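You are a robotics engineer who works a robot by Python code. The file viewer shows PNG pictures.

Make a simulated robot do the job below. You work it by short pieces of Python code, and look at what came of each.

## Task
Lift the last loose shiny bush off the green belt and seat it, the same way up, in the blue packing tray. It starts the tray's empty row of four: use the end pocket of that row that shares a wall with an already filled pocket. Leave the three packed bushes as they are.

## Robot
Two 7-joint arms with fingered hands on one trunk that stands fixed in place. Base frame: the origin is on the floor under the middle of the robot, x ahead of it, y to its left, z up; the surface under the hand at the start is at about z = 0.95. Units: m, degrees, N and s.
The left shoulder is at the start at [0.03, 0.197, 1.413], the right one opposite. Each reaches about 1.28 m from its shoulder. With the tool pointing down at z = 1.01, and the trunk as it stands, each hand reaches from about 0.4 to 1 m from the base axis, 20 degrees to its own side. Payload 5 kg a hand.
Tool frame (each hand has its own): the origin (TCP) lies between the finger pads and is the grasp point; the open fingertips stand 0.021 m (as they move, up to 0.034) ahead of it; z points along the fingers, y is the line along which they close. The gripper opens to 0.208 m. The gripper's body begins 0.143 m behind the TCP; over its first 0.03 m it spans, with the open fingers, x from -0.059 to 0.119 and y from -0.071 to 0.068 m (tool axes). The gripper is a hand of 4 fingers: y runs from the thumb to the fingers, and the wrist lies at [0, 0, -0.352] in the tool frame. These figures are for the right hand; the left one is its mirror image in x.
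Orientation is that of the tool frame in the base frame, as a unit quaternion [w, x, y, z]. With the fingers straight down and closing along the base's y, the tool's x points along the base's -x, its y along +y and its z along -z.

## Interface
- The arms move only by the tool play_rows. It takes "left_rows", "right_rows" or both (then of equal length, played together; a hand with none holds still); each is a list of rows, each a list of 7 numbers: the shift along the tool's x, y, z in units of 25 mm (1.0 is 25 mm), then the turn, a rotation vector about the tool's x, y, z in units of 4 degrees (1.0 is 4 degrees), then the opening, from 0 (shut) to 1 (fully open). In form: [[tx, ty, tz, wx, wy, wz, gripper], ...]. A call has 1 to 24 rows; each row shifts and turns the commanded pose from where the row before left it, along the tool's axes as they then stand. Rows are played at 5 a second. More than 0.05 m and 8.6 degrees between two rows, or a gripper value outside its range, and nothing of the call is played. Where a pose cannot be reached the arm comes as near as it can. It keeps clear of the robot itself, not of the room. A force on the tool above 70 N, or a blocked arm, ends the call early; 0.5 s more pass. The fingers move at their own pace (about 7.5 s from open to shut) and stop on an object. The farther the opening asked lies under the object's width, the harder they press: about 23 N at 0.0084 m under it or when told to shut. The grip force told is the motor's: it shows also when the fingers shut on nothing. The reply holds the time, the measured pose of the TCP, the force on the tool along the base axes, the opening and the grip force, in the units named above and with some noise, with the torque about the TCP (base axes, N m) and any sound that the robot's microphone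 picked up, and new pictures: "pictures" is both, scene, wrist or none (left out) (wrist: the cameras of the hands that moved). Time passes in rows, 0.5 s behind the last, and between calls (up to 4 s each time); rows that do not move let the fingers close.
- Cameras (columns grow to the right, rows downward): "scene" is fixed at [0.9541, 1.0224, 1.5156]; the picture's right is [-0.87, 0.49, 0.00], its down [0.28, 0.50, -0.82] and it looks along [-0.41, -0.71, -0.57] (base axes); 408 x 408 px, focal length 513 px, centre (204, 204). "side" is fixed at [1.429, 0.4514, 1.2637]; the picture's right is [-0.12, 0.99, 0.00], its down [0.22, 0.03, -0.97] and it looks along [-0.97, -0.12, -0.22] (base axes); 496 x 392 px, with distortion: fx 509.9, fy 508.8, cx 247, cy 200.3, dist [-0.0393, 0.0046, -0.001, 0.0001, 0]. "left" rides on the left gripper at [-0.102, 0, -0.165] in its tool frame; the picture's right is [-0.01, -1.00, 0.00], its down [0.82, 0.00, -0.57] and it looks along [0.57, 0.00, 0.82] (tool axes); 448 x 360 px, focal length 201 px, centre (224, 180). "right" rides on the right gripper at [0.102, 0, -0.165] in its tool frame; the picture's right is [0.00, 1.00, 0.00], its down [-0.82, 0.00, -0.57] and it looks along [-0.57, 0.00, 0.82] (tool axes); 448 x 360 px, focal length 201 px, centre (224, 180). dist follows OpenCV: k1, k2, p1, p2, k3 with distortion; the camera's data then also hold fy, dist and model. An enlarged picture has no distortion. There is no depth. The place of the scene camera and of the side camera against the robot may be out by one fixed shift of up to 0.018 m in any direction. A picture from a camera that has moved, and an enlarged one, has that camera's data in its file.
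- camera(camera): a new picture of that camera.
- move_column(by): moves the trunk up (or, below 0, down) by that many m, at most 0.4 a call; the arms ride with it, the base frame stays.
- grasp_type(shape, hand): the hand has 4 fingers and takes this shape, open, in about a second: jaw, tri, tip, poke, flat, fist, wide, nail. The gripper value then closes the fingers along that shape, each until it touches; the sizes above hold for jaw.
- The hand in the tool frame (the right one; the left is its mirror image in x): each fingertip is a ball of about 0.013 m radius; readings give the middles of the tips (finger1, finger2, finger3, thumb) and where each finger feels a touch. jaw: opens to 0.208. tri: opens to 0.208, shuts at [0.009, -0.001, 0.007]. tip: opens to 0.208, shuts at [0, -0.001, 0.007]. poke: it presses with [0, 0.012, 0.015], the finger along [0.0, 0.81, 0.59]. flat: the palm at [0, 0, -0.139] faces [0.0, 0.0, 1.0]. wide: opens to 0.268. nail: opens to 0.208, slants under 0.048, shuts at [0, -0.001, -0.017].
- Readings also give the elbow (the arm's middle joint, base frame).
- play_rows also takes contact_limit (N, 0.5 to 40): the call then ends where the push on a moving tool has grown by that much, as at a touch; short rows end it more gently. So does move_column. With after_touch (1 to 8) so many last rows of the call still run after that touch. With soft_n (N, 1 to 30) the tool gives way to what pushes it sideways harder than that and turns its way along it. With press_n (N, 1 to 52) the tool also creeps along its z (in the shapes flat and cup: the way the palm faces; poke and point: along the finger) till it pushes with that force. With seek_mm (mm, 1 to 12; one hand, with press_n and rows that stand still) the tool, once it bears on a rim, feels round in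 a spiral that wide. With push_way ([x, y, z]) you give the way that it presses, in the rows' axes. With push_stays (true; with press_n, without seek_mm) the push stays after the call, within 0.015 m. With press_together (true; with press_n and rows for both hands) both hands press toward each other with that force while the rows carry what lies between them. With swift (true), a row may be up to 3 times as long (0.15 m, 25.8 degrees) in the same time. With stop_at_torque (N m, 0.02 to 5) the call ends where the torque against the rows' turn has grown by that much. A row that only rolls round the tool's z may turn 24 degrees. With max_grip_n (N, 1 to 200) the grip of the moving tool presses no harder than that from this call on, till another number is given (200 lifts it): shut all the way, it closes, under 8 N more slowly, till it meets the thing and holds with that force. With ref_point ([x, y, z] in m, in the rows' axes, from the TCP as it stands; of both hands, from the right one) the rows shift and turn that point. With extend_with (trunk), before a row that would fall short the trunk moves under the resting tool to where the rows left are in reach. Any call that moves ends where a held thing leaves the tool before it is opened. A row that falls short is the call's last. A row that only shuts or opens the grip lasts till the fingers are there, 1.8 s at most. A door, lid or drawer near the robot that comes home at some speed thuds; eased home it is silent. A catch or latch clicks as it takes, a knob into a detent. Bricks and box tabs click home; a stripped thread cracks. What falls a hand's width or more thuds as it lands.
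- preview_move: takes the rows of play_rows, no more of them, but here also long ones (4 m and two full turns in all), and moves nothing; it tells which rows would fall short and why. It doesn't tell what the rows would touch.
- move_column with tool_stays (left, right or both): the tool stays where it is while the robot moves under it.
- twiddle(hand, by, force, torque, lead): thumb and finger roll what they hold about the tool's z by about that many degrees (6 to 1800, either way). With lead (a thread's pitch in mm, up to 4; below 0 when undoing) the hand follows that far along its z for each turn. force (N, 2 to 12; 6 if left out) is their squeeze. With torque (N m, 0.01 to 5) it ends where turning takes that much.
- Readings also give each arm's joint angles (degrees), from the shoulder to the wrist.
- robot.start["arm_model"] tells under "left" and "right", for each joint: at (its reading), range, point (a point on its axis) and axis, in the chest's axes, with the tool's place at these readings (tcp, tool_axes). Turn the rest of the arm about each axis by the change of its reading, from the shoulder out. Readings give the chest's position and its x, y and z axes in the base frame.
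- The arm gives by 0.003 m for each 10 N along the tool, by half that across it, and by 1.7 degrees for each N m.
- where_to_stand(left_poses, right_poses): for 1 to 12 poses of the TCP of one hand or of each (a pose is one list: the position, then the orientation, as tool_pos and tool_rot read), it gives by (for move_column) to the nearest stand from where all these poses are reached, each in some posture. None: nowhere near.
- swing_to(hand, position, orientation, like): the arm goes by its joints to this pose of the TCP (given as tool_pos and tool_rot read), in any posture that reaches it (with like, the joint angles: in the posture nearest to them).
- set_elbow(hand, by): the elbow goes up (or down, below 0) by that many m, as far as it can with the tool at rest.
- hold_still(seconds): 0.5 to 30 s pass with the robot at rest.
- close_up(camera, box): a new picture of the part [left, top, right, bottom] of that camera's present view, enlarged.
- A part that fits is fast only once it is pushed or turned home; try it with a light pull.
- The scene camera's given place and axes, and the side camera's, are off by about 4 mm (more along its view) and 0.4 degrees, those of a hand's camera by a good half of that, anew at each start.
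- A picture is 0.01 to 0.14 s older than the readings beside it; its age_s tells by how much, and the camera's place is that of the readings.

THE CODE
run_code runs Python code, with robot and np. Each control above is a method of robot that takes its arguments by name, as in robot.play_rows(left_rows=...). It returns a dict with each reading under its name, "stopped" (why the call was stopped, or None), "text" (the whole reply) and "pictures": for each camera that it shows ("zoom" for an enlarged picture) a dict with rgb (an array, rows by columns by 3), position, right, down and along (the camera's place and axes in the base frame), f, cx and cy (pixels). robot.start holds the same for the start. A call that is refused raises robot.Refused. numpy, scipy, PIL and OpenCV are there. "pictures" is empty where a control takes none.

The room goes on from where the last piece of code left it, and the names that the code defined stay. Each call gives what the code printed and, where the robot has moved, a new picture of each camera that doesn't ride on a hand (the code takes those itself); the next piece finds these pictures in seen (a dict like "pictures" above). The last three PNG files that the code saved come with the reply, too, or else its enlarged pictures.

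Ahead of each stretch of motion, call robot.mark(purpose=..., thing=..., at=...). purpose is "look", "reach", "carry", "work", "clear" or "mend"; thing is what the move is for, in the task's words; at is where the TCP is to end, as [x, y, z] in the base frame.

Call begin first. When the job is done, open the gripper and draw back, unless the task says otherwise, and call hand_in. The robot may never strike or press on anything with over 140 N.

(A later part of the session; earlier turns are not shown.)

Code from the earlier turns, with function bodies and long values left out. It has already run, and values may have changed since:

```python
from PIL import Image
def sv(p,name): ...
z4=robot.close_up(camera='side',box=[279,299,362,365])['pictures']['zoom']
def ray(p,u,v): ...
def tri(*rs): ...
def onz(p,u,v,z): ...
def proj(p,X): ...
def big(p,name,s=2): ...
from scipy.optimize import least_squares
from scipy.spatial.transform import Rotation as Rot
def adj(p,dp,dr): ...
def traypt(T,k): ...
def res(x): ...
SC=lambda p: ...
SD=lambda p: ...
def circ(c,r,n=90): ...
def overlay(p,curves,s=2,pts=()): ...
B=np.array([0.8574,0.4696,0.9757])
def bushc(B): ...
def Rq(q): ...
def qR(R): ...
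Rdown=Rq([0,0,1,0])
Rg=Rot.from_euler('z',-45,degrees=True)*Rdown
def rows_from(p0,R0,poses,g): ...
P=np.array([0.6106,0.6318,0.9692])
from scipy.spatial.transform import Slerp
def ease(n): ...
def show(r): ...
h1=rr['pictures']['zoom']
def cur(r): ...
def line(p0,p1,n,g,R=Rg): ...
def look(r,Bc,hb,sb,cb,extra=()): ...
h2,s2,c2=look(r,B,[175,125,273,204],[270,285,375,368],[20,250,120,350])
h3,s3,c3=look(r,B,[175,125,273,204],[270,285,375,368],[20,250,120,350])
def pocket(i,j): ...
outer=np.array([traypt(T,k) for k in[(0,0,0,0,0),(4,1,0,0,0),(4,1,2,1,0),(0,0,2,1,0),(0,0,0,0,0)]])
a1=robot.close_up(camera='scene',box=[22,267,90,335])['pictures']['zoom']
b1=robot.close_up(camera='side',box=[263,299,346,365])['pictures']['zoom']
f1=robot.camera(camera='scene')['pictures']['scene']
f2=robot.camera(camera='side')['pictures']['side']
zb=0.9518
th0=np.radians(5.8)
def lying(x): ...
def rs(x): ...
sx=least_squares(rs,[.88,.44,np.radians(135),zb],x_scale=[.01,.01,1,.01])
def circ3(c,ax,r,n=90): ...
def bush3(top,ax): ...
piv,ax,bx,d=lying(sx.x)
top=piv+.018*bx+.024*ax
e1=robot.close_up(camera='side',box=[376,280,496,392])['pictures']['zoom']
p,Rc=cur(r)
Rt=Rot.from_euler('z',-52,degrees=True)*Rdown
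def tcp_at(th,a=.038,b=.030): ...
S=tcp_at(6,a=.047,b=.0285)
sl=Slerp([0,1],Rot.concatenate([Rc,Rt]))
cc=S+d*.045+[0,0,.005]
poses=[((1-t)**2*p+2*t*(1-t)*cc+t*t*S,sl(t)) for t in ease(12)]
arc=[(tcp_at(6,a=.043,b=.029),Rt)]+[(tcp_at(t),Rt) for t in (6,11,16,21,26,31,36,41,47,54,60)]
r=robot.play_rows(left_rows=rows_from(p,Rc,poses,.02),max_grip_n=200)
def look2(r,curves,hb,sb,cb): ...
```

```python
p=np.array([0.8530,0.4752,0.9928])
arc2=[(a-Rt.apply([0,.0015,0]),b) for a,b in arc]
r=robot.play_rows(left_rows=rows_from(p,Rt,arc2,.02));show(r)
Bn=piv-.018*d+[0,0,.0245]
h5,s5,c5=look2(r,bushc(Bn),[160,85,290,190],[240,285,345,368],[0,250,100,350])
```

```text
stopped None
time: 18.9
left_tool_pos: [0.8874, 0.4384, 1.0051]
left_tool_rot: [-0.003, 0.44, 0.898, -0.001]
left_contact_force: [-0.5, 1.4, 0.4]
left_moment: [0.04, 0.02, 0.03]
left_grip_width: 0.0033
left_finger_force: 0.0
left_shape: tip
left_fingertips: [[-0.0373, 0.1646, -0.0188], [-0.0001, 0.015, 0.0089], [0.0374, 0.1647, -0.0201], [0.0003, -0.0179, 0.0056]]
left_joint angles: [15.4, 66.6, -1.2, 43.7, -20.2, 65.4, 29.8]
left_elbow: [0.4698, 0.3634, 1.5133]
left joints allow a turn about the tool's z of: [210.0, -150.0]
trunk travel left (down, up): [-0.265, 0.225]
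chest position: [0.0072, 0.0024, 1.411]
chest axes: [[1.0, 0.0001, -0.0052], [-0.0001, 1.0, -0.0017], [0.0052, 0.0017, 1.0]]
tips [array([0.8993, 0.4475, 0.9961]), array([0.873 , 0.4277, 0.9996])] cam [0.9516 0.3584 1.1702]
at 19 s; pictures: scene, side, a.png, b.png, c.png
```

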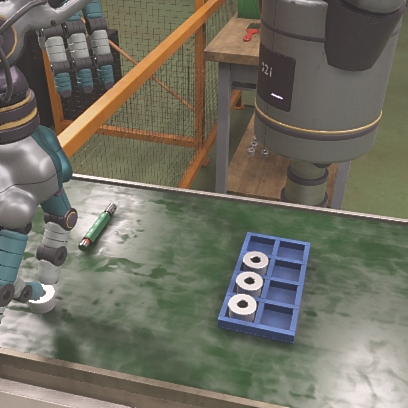

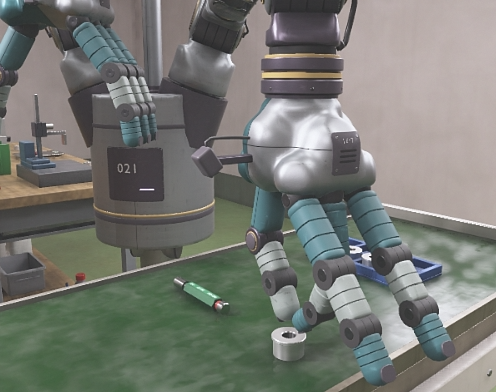

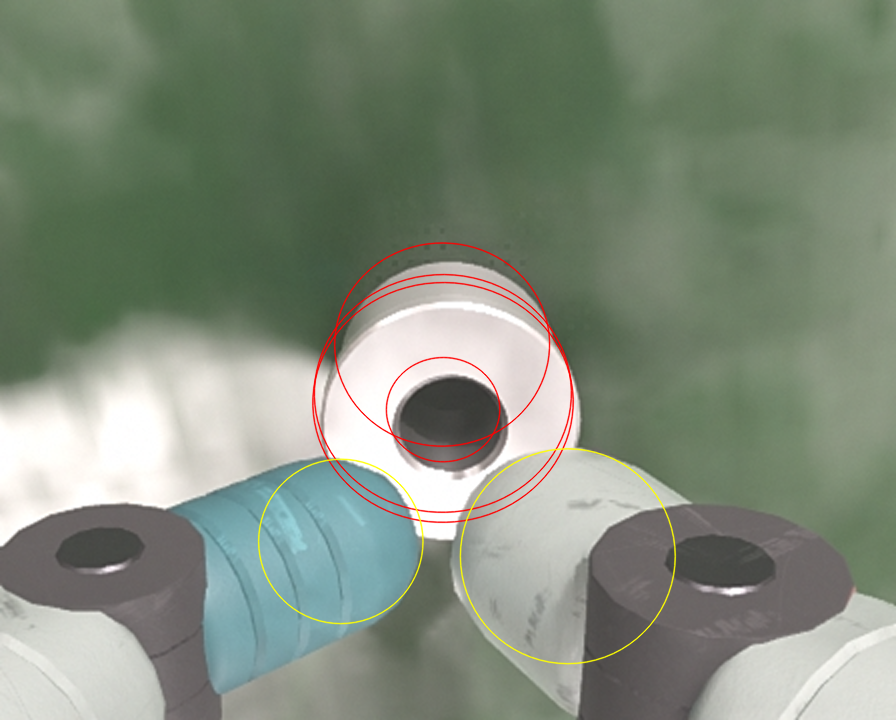

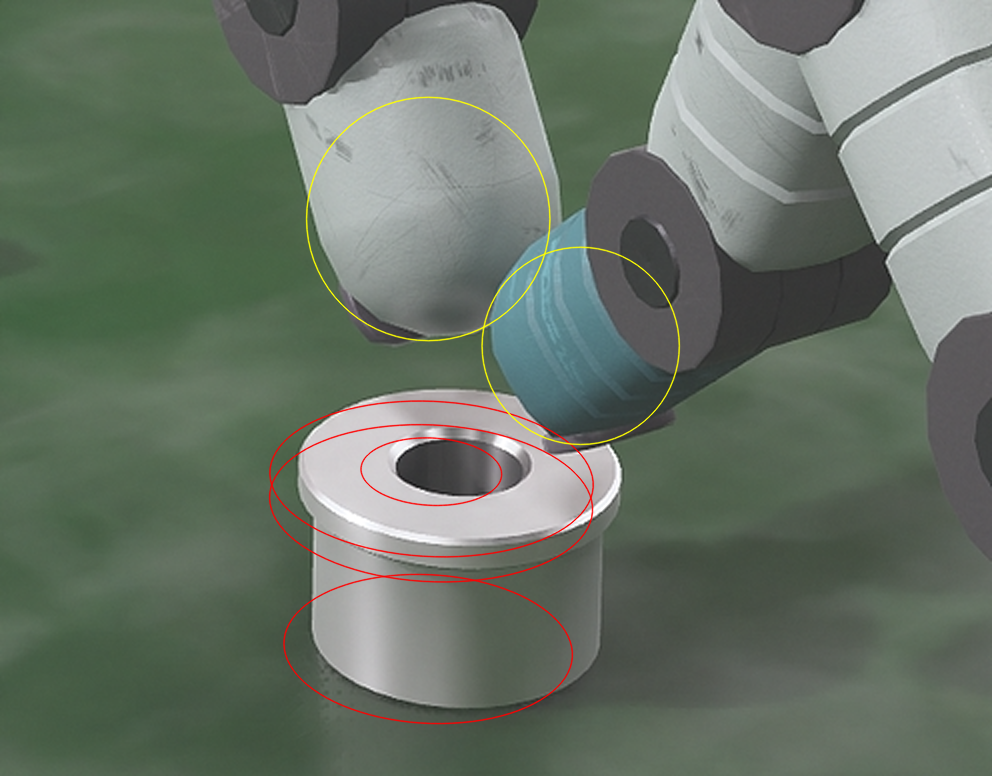

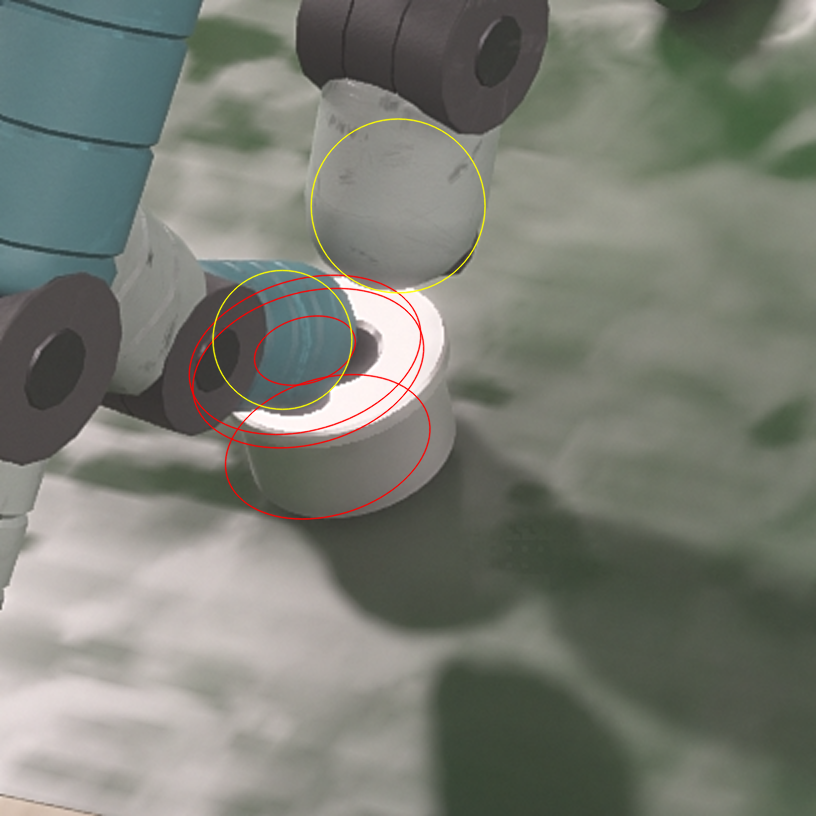

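```python
print(onz(SD(s5),460/2,463/2,.9755),onz(h5,450/2,427/2,.9755),tri(ray(SD(s5),460/2,463/2),ray(h5,450/2,427/2)))
for h,uv in ((h1,(445,296)),(h2,(465,358)),(h3,(439,369))): print(onz(h,uv[0]/2,uv[1]/2,.9757)-B)
print(onz(SD(z4),247,142,.9755)-B)
# rail: inner top edge as a plane through the side camera, met by scene rays
q=SD(e1);o,d1=ray(q,0,620/2);_,d2=ray(q,992/2,50/2);nrm=np.cross(d1,d2)
g=robot.close_up(camera='scene',box=[0,300,200,408])['pictures']['zoom'];big(g,'a.png')
for uv in((0,347),(150,378),(280,405)):
    oo,dd=ray(SC(f1),*uv);x=oo+dd*((o-oo)@nrm)/(dd@nrm);print(x,(x[0]+x[1])*.7071)
Bn=onz(SD(s5),460/2,463/2,.9755)
Image.fromarray(overlay(SC(c5),bushc(Bn))).save('b.png')
```

```text
[0.8912 0.4329 0.9755] [0.8917 0.431  0.9755] (array([0.8912, 0.4321, 0.975 ]), [np.float64(0.0008883519466700708), np.float64(0.000888351946670007)])
[ 0.0006 -0.0017  0.    ]
[ 0.0015 -0.0017  0.    ]
[ 0.0005 -0.0012  0.    ]
[ 0.      0.0002 -0.0002]
[0.9625 0.5026 0.9736] 1.0359705200182878
[0.8114 0.6418 0.9739] 1.0276182518448709
[0.694  0.751  0.9746] 1.0217002617298818
at 19 s; pictures: a.png, b.png
```

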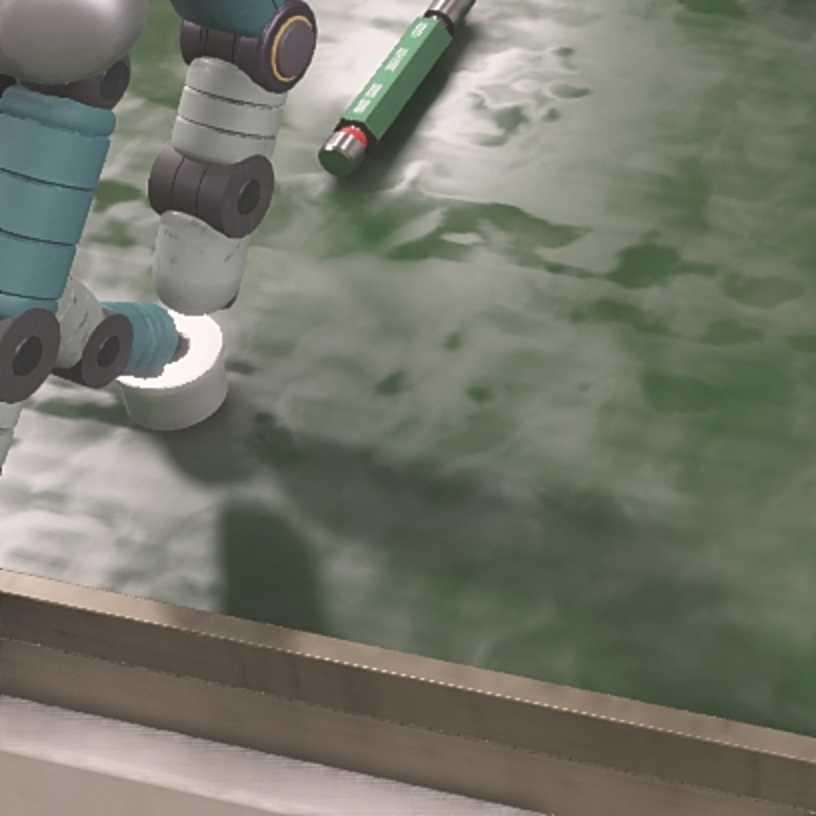

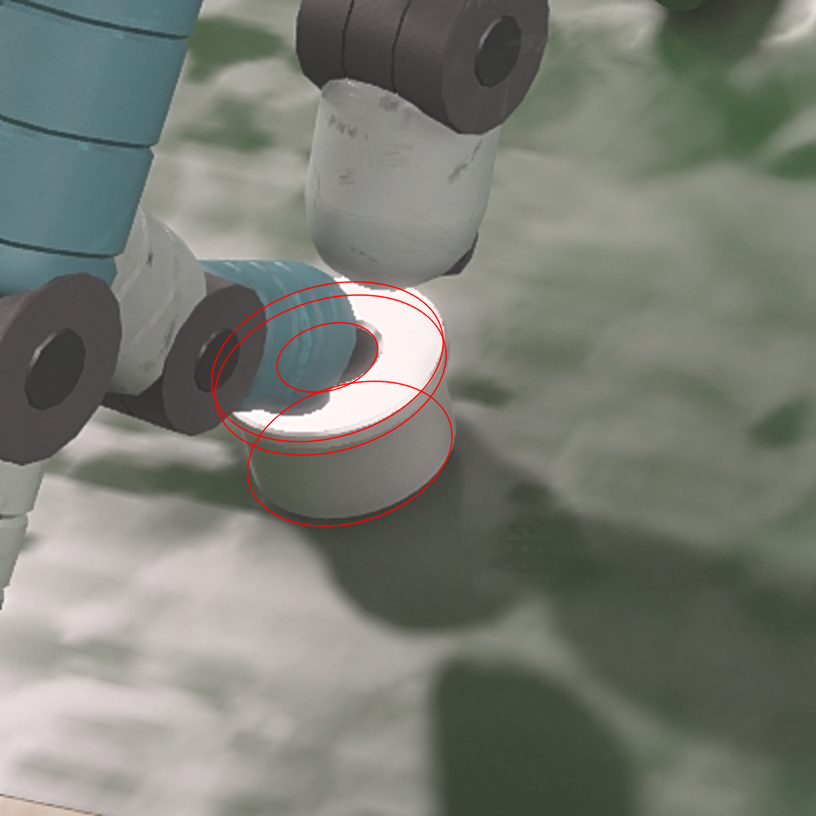

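```python
Bn=np.array([0.8906,0.4326,0.9755])
Rg2=Rg*Rot.from_euler('x',-2.3,degrees=True)
p=np.array([0.8874,0.4381,1.0052])
G=np.array([Bn[0]-0.0002,Bn[1]-0.0015,0.9760])
robot.mark(purpose='mend',thing='loose shiny bush: grip it anew under the flange',at=[float(a) for a in G])
sl=Slerp([0,1],Rot.concatenate([Rt,Rg2]))
zs=[1.005,1.005,1.005,1.0045,1.004,1.003,1.002,1.0005,.998,.993,.987,.9815,.9778,.976]
e=list(ease(9))+[1]*5
poses=[(np.r_[(p+(G-p)*t)[:2],z],sl(t)) for t,z in zip(e,zs)]
r=robot.play_rows(left_rows=rows_from(p,Rt,poses,.25));show(r);print(G)
h6,s6,c6=look2(r,bushc(Bn),[175,115,273,194],[240,295,345,378],[0,250,100,350])
```

```text
stopped None
time: 21.9
left_tool_pos: [0.8907, 0.4323, 0.9762]
left_tool_rot: [0.009, 0.383, 0.924, 0.017]
left_contact_force: [0.5, -0.3, 0.3]
left_moment: [-0.02, -0.03, -0.01]
left_grip_width: 0.0503
left_finger_force: 0.0
left_shape: tip
left_fingertips: [[-0.0373, 0.1646, -0.0188], [0.0003, 0.0385, 0.0086], [0.0374, 0.1647, -0.0201], [-0.0002, -0.0409, 0.0059]]
left_joint angles: [14.3, 66.7, -3.5, 48.0, -19.9, 59.0, 38.5]
left_elbow: [0.471, 0.3563, 1.5137]
left joints allow a turn about the tool's z of: [220.0, -150.0]
trunk travel left (down, up): [-0.265, 0.225]
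chest position: [0.0071, 0.0025, 1.411]
chest axes: [[1.0, 0.0, -0.0051], [0.0, 1.0, -0.0017], [0.0051, 0.0017, 1.0]]
[0.8904 0.4311 0.976 ]
tips [array([0.918 , 0.4599, 0.9691]), array([0.8621, 0.4034, 0.9687])] cam [0.9584 0.3565 1.142 ]
at 22 s; pictures: scene, side, a.png, b.png, c.png
```

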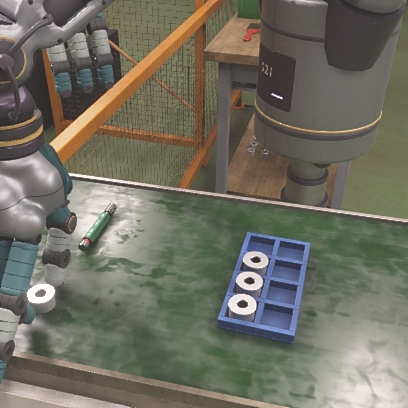

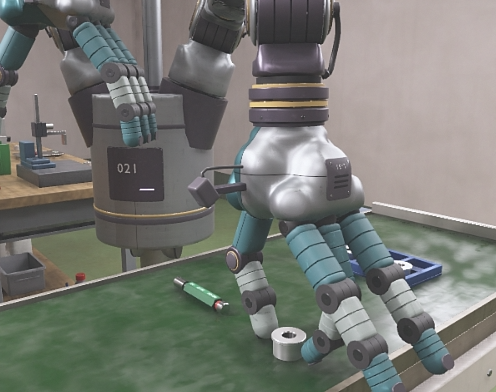

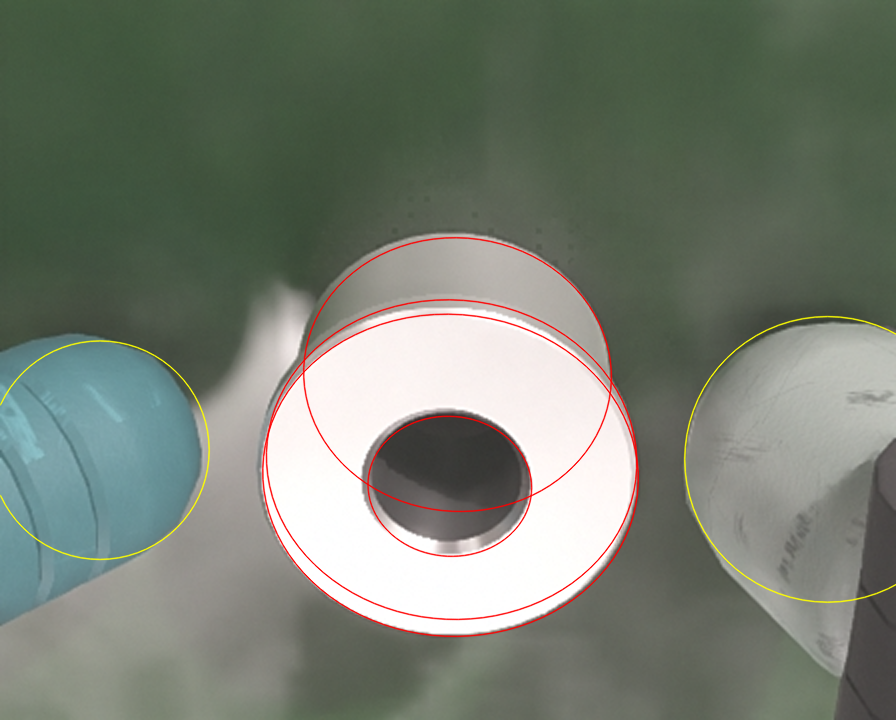

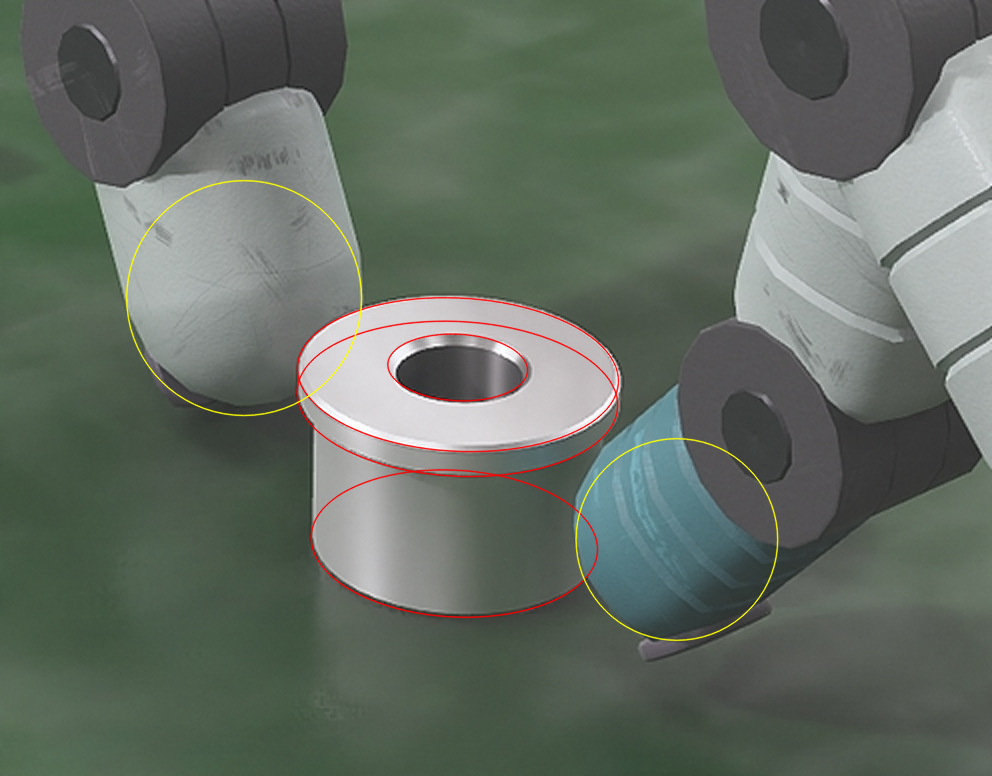

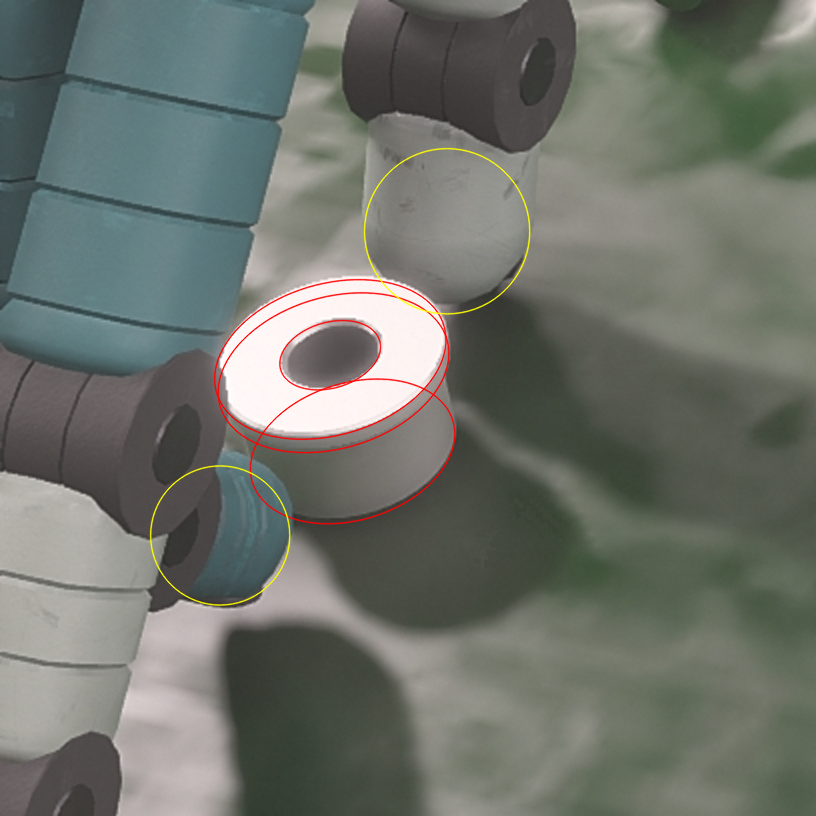

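```python
g0=0.031/0.208
rows=[[-0.0005/.025,-0.0004/.025,0,0,0,0,0.22],[0,0,0,0,0,0,g0],[0,0,0,0,0,0,g0]]
r=robot.play_rows(left_rows=rows);show(r)
h7,s7,c7=look2(r,bushc(Bn),[175,115,273,194],[240,295,345,378],[0,250,100,350])
```

```text
stopped None
time: 23.8
left_tool_pos: [0.8902, 0.4305, 0.9758]
left_tool_rot: [0.009, 0.383, 0.924, 0.017]
left_contact_force: [-0.3, 0.3, 1.6]
left_mean force: [0.3, -0.12, -0.23]
left_moment: [-0.01, 0.01, 0.01]
left_grip_width: 0.0369
left_finger_force: 17.8
left_shape: tip
left_fingertips: [[-0.0372, 0.142, -0.0024], [-0.0001, 0.0285, 0.0065], [0.0365, 0.1418, -0.001], [-0.0003, -0.0327, 0.0051]]
left_touch: [-, [-0.0012, 0.0189, 0.0058], -, [0.0014, -0.021, 0.005]]
left_joint angles: [14.3, 66.8, -3.5, 47.9, -19.9, 59.0, 38.5]
left_elbow: [0.4716, 0.3565, 1.5139]
left joints allow a turn about the tool's z of: [220.0, -150.0]
trunk travel left (down, up): [-0.265, 0.225]
chest position: [0.0072, 0.0025, 1.411]
chest axes: [[1.0, 0.0, -0.0051], [0.0, 1.0, -0.0018], [0.0051, 0.0018, 1.0]]
tips [array([0.9106, 0.4507, 0.9704]), array([0.8674, 0.4073, 0.9695])] cam [0.9589 0.3547 1.1407]
at 24 s; pictures: scene, side, a.png, b.png, c.png
```

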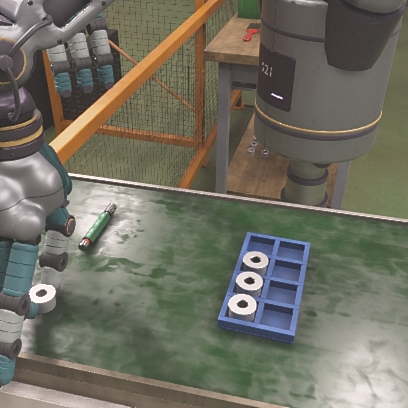

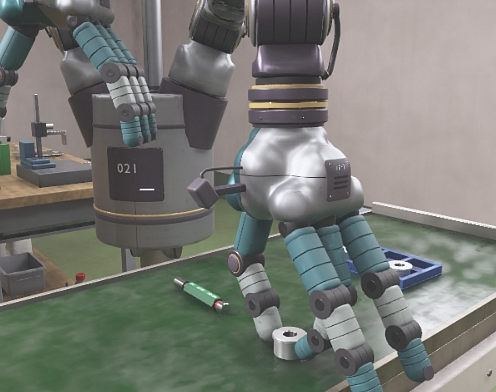

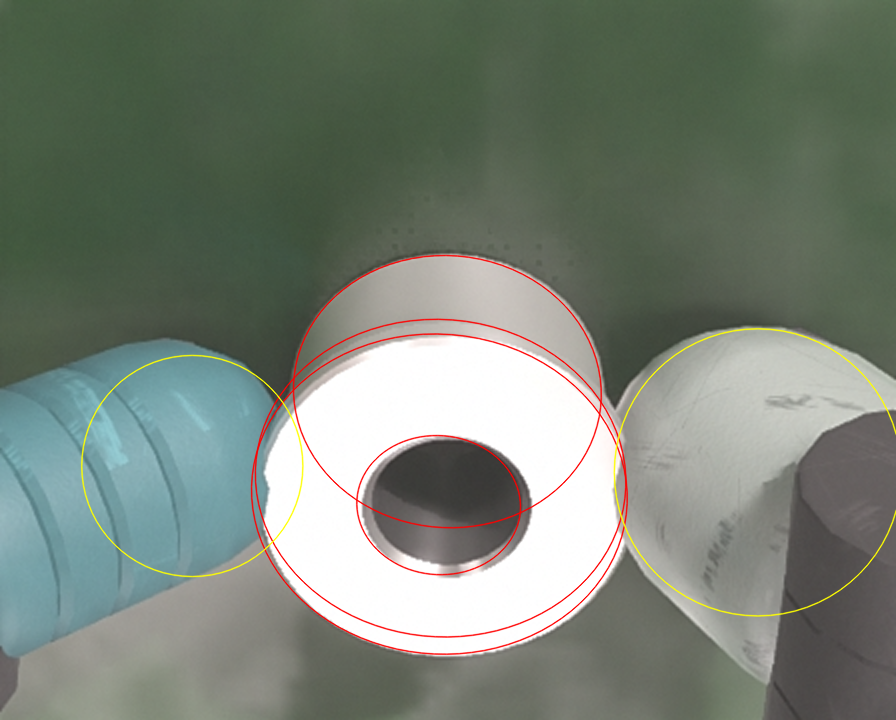

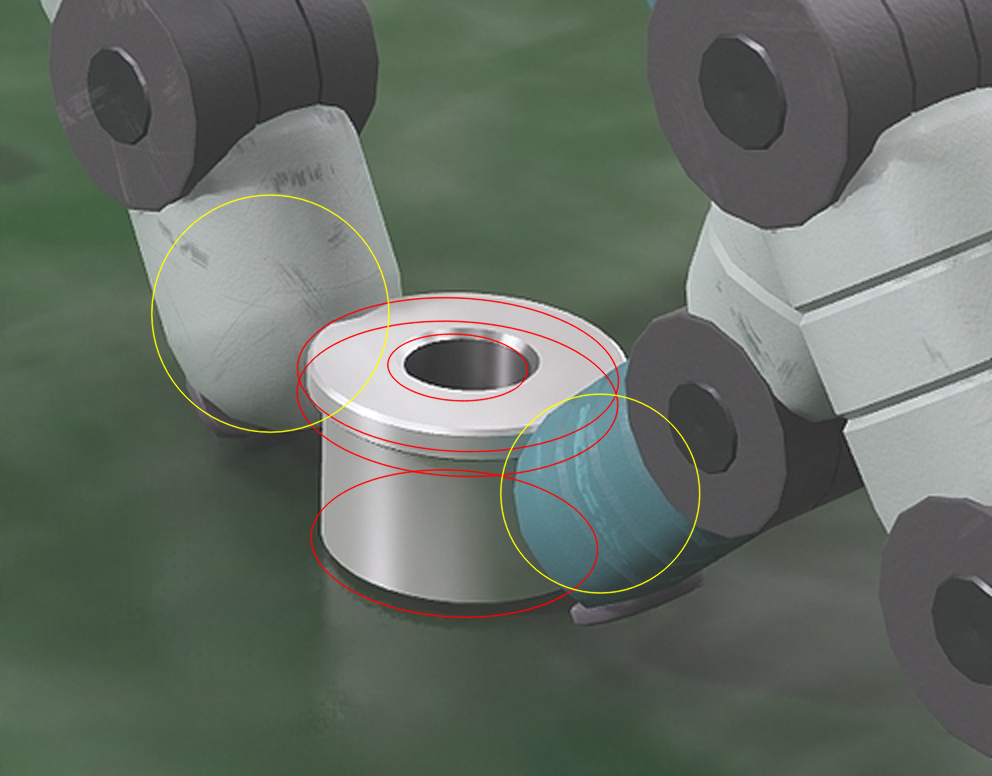

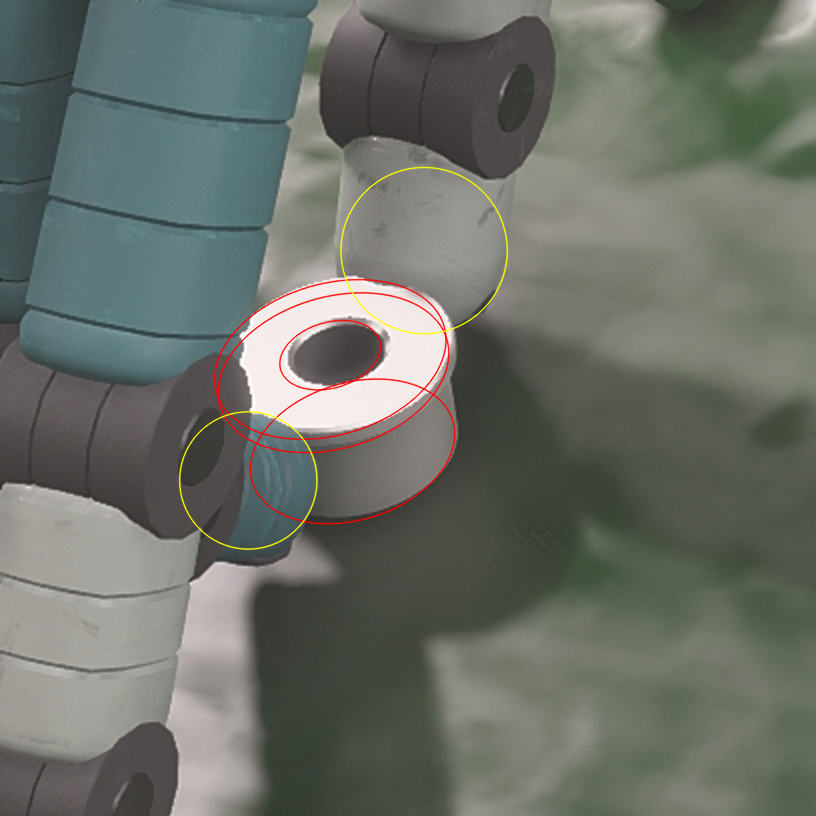

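```python
robot.mark(purpose='carry',thing='loose shiny bush to the end pocket of the empty row',at=[float(P[0]),float(P[1]),0.990])
p=np.array([0.8904,0.4310,0.9759])
r=robot.play_rows(left_rows=line(p,p+[0,0,.012],5,g0,Rg2));show(r)
h8,s8,c8=look2(r,bushc(Bn+[0,0,.012]),[175,115,273,194],[240,295,345,378],[0,250,100,350])
```

```text
stopped None
time: 25.1
left_tool_pos: [0.8893, 0.43, 0.9878]
left_tool_rot: [0.01, 0.384, 0.923, 0.018]
left_contact_force: [0.8, -0.1, -1.4]
left_moment: [0.03, -0.02, 0.01]
left_grip_width: 0.0366
left_finger_force: 14.7
left_shape: tip
left_fingertips: [[-0.0376, 0.1244, 0.006], [-0.0002, 0.0285, 0.0079], [0.0371, 0.1257, 0.0041], [-0.0003, -0.0327, 0.0051]]
left_touch: [-, [-0.0019, 0.02, 0.0068], -, [0.0022, -0.0199, 0.0055]]
left_joint angles: [14.0, 65.8, -3.5, 48.6, -19.8, 59.3, 38.6]
left_elbow: [0.468, 0.3557, 1.5228]
left joints allow a turn about the tool's z of: [220.0, -150.0]
trunk travel left (down, up): [-0.265, 0.225]
chest position: [0.0072, 0.0025, 1.411]
chest axes: [[1.0, 0.0, -0.0052], [0.0, 1.0, -0.0018], [0.0052, 0.0018, 1.0]]
tips [array([0.9099, 0.4501, 0.9811]), array([0.8665, 0.4069, 0.9814])] cam [0.9579 0.3549 1.1514]
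at 25 s; pictures: scene, side, a.png, b.png, c.png
```

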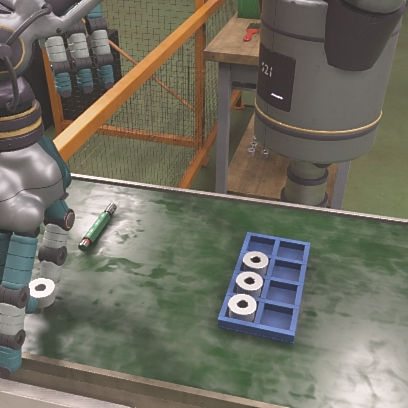

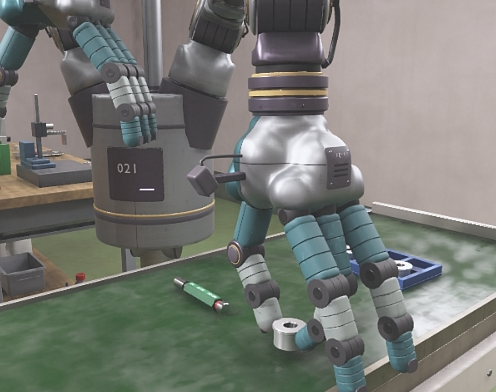

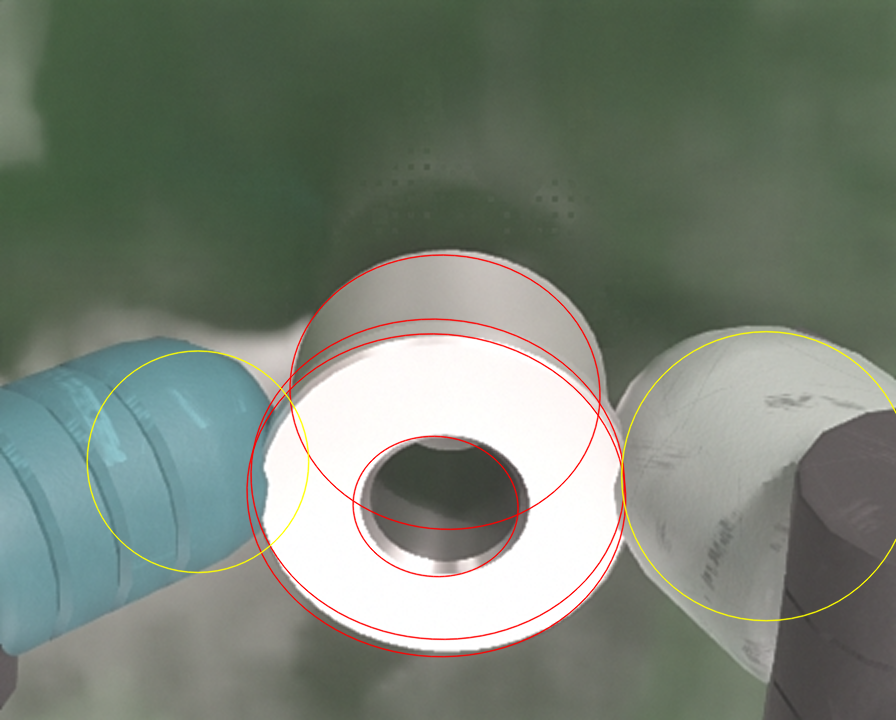

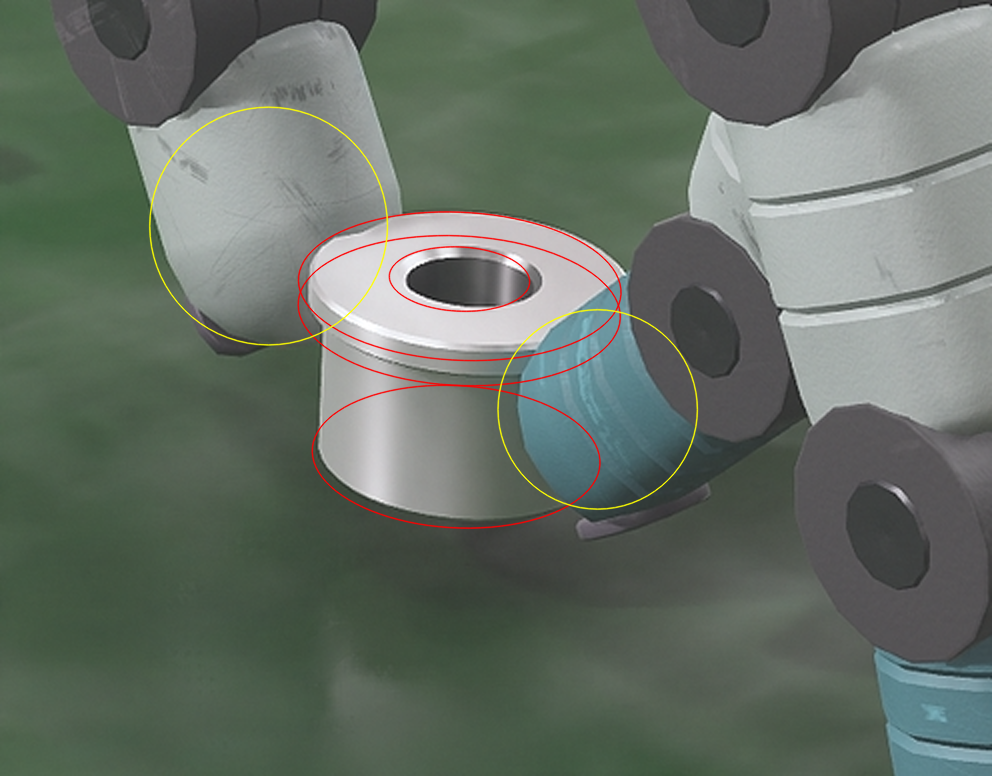

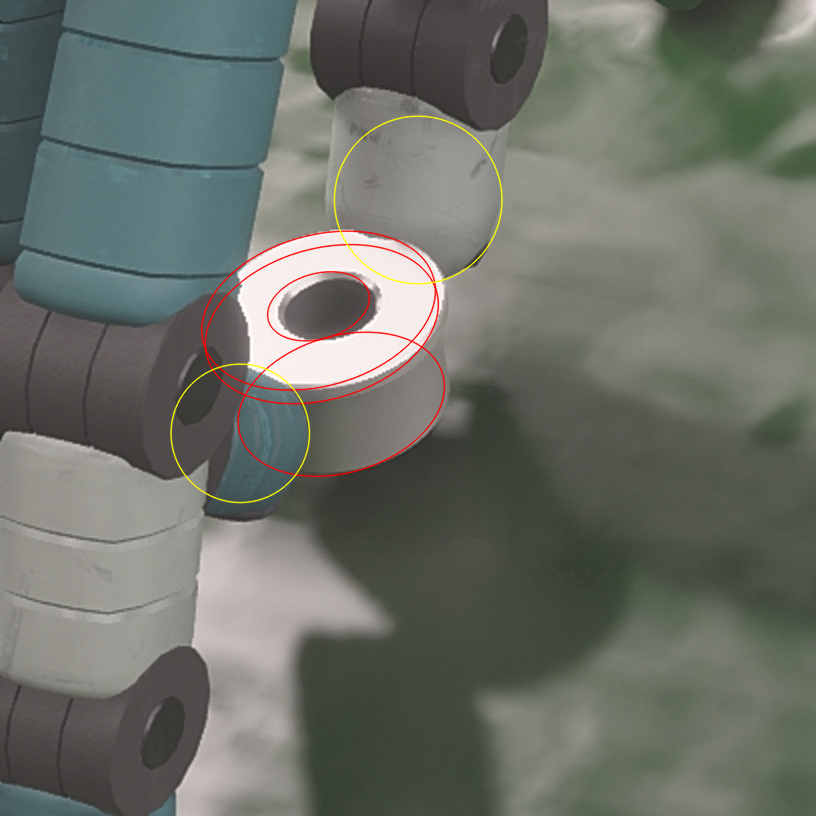

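```python
p=np.array([0.8900,0.4307,0.9878])
Rp=Rot.from_euler('z',12,degrees=True)*Rg2
offt=Rg2.inv().apply(np.array([0.8895,0.4334,0.9875])-p);print(offt)
H=np.r_[(P-Rp.apply(offt))[:2],1.006]
sl=Slerp([0,1],Rot.concatenate([Rg2,Rp]))
c1_=p+[0,0,.085];c2_=H+[0,0,.055]
e=ease(25)[1:]
poses=[((1-t)**3*p+3*(1-t)**2*t*c1_+3*(1-t)*t*t*c2_+t**3*H,sl(t)) for t in e]
r=robot.play_rows(left_rows=rows_from(p,Rg2,poses,g0));show(r);print(H)
tp,tR=cur(r)
h9,s9,c9=look2(r,bushc(tp+tR.apply(offt))+[pocket(3,1),outer],[175,115,273,194],[375,215,458,281],[240,265,320,345])
```

```text
[0.0023 0.0015 0.0004]
stopped None
time: 30.1
left_tool_pos: [0.612, 0.6282, 1.0066]
left_tool_rot: [0.003, 0.286, 0.958, 0.02]
left_contact_force: [0.4, -0.3, -2.9]
left_moment: [-0.01, 0.02, 0.02]
left_grip_width: 0.0366
left_finger_force: 14.3
left_shape: tip
left_fingertips: [[-0.037, 0.1244, 0.0064], [-0.0002, 0.0285, 0.0079], [0.037, 0.1238, 0.0064], [-0.0003, -0.0327, 0.0051]]
left_touch: [-, [-0.0007, 0.0201, 0.0065], -, [0.002, -0.02, 0.0055]]
left_joint angles: [30.5, 39.0, -7.3, 90.9, -20.8, 37.9, 36.1]
left_elbow: [0.3155, 0.4768, 1.6772]
left joints allow a turn about the tool's z of: [230.0, -190.0]
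trunk travel left (down, up): [-0.265, 0.225]
chest position: [0.0057, 0.0035, 1.4109]
chest axes: [[1.0, 0.0, -0.0043], [0.0, 1.0, -0.0027], [0.0043, 0.0027, 1.0]]
[0.6117 0.6293 1.006 ]
tips [array([0.6279, 0.6522, 0.9998]), array([0.5944, 0.6009, 1.0002])] cam [0.6955 0.569  1.1702]
at 30 s; pictures: scene, side, a.png, b.png, c.png
```

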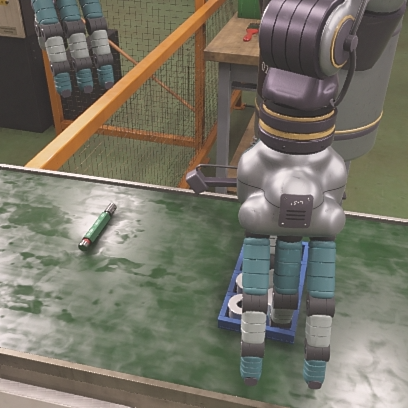

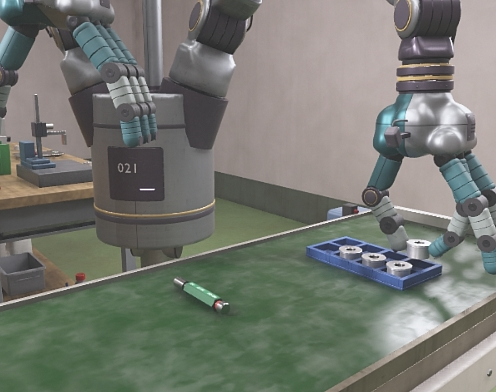

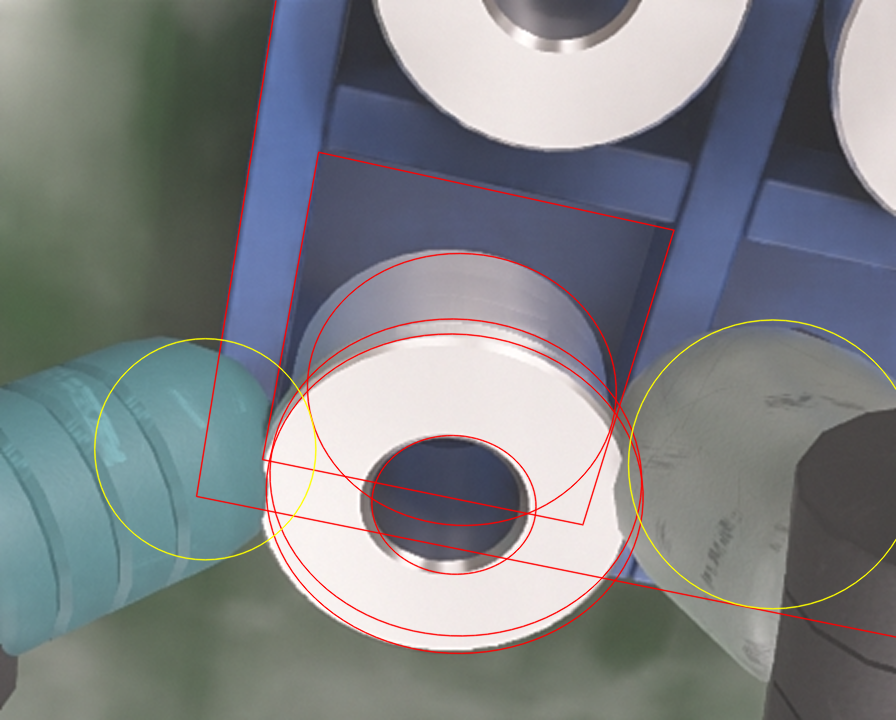

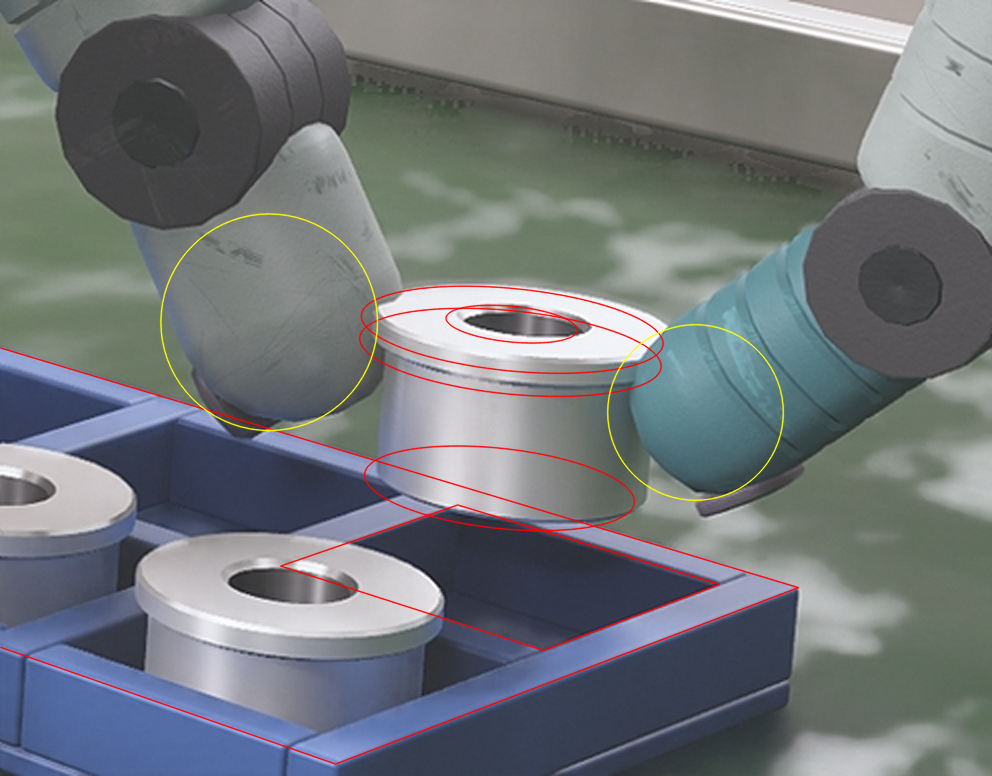

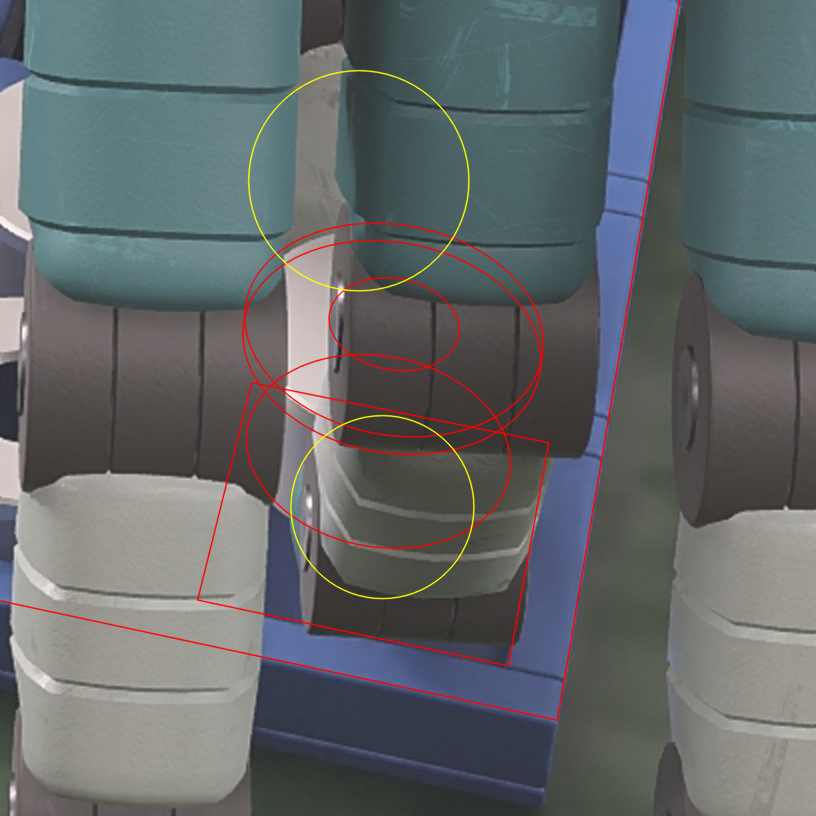

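```python
tc,e_=tri(ray(SD(s9),526/2,321/2),ray(h9,445/2,(504+5)/2));print(tc,e_,tc-P)
def ext(p,c):
    uv=proj(p,c)*2;return uv[:,0].min(),uv[:,0].max(),uv[:,1].min(),uv[:,1].max()
def rs2(x):
    ax=np.array([x[3],x[4],1]);ax/=np.linalg.norm(ax);t=x[:3]
    fl=circ3(t-.0007*ax,ax,.02,720);bo=circ3(t-.0233*ax,ax,.018,720)
    hb=ext(h9,bo);hf=ext(h9,fl);sb=ext(SD(s9),bo);sf=ext(SD(s9),fl)
    return np.r_[proj(h9,t)*2-[445,509],proj(SD(s9),t)*2-[526,321],hb[0]-295,hb[1]-606,hb[2]-254,hf[2]-339,hf[3]-658,sb[0]-377,sb[1]-648,sb[3]-521,sf[2]-285,sf[3]-366]
f=least_squares(rs2,np.r_[tc,0,0],x_scale=[.001]*3+[.05]*2);print(f.x,f.fun)
axh=np.r_[f.x[3:],1];axh/=np.linalg.norm(axh);bot=f.x[:3]-.024*axh
print('bottom-P',bot-P,'tilt',np.degrees(np.arccos(axh[2])),Rp.inv().apply(axh))
```

```text
[0.6115 0.632  1.0069] [np.float64(0.0005298514047774531), np.float64(0.000529851404777415)] [0.0009 0.0002 0.0377]
[ 0.6116  0.6318  1.0071 -0.0182 -0.0013] [-3.3096  1.7473 -5.1198 -0.5082 -2.0822 -2.2899  3.5897  0.1149 -2.0703
 -2.2036 -2.7503  0.2674  0.2589  1.3323]
bottom-P [0.0014 0.0001 0.0139] tilt 1.0438601338293583 [ 0.0146  0.0292 -0.9995]
at 30 s; pictures: none, as the robot has not moved
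```

```python
p=np.array([0.6118,0.6288,1.0064])
dz=[.002,.006,.010,.0128,.0145,.0156,.0165]
e=list(ease(3))+[1]*4
poses=[(p+np.array([-.0008*t,-.0002*t,-z]),Rp) for t,z in zip(e,dz)]
r=robot.play_rows(left_rows=rows_from(p,Rp,poses,g0),contact_limit=4);show(r)
h10,s10,c10=look2(r,bushc(np.r_[P[:2],0.9906])+[pocket(3,1),outer],[175,115,273,194],[375,220,458,286],[240,265,320,345])
big(s10,'c.png')
```

```text
stopped None
time: 31.9
left_tool_pos: [0.6118, 0.6276, 0.9913]
left_tool_rot: [0.003, 0.286, 0.958, 0.02]
left_contact_force: [-0.6, -0.7, -2.2]
left_moment: [-0.01, -0.01, 0.02]
left_grip_width: 0.0366
left_finger_force: 14.4
left_shape: tip
left_fingertips: [[-0.037, 0.1244, 0.0064], [-0.0002, 0.0285, 0.0079], [0.037, 0.1238, 0.0064], [-0.0003, -0.0327, 0.0051]]
left_touch: [-, [-0.0005, 0.0191, 0.0062], -, [0.003, -0.0198, 0.0047]]
left_joint angles: [30.7, 40.3, -7.5, 90.8, -20.9, 36.6, 36.2]
left_elbow: [0.3216, 0.4785, 1.6672]
left joints allow a turn about the tool's z of: [230.0, -190.0]
trunk travel left (down, up): [-0.265, 0.225]
chest position: [0.0057, 0.0034, 1.4109]
chest axes: [[1.0, 0.0, -0.0043], [0.0, 1.0, -0.0026], [0.0043, 0.0026, 1.0]]
tips [array([0.6277, 0.6516, 0.9845]), array([0.5942, 0.6003, 0.9849])] cam [0.6947 0.568  1.1553]
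at 32 s; pictures: scene, side, a.png, b.png, c.png
```

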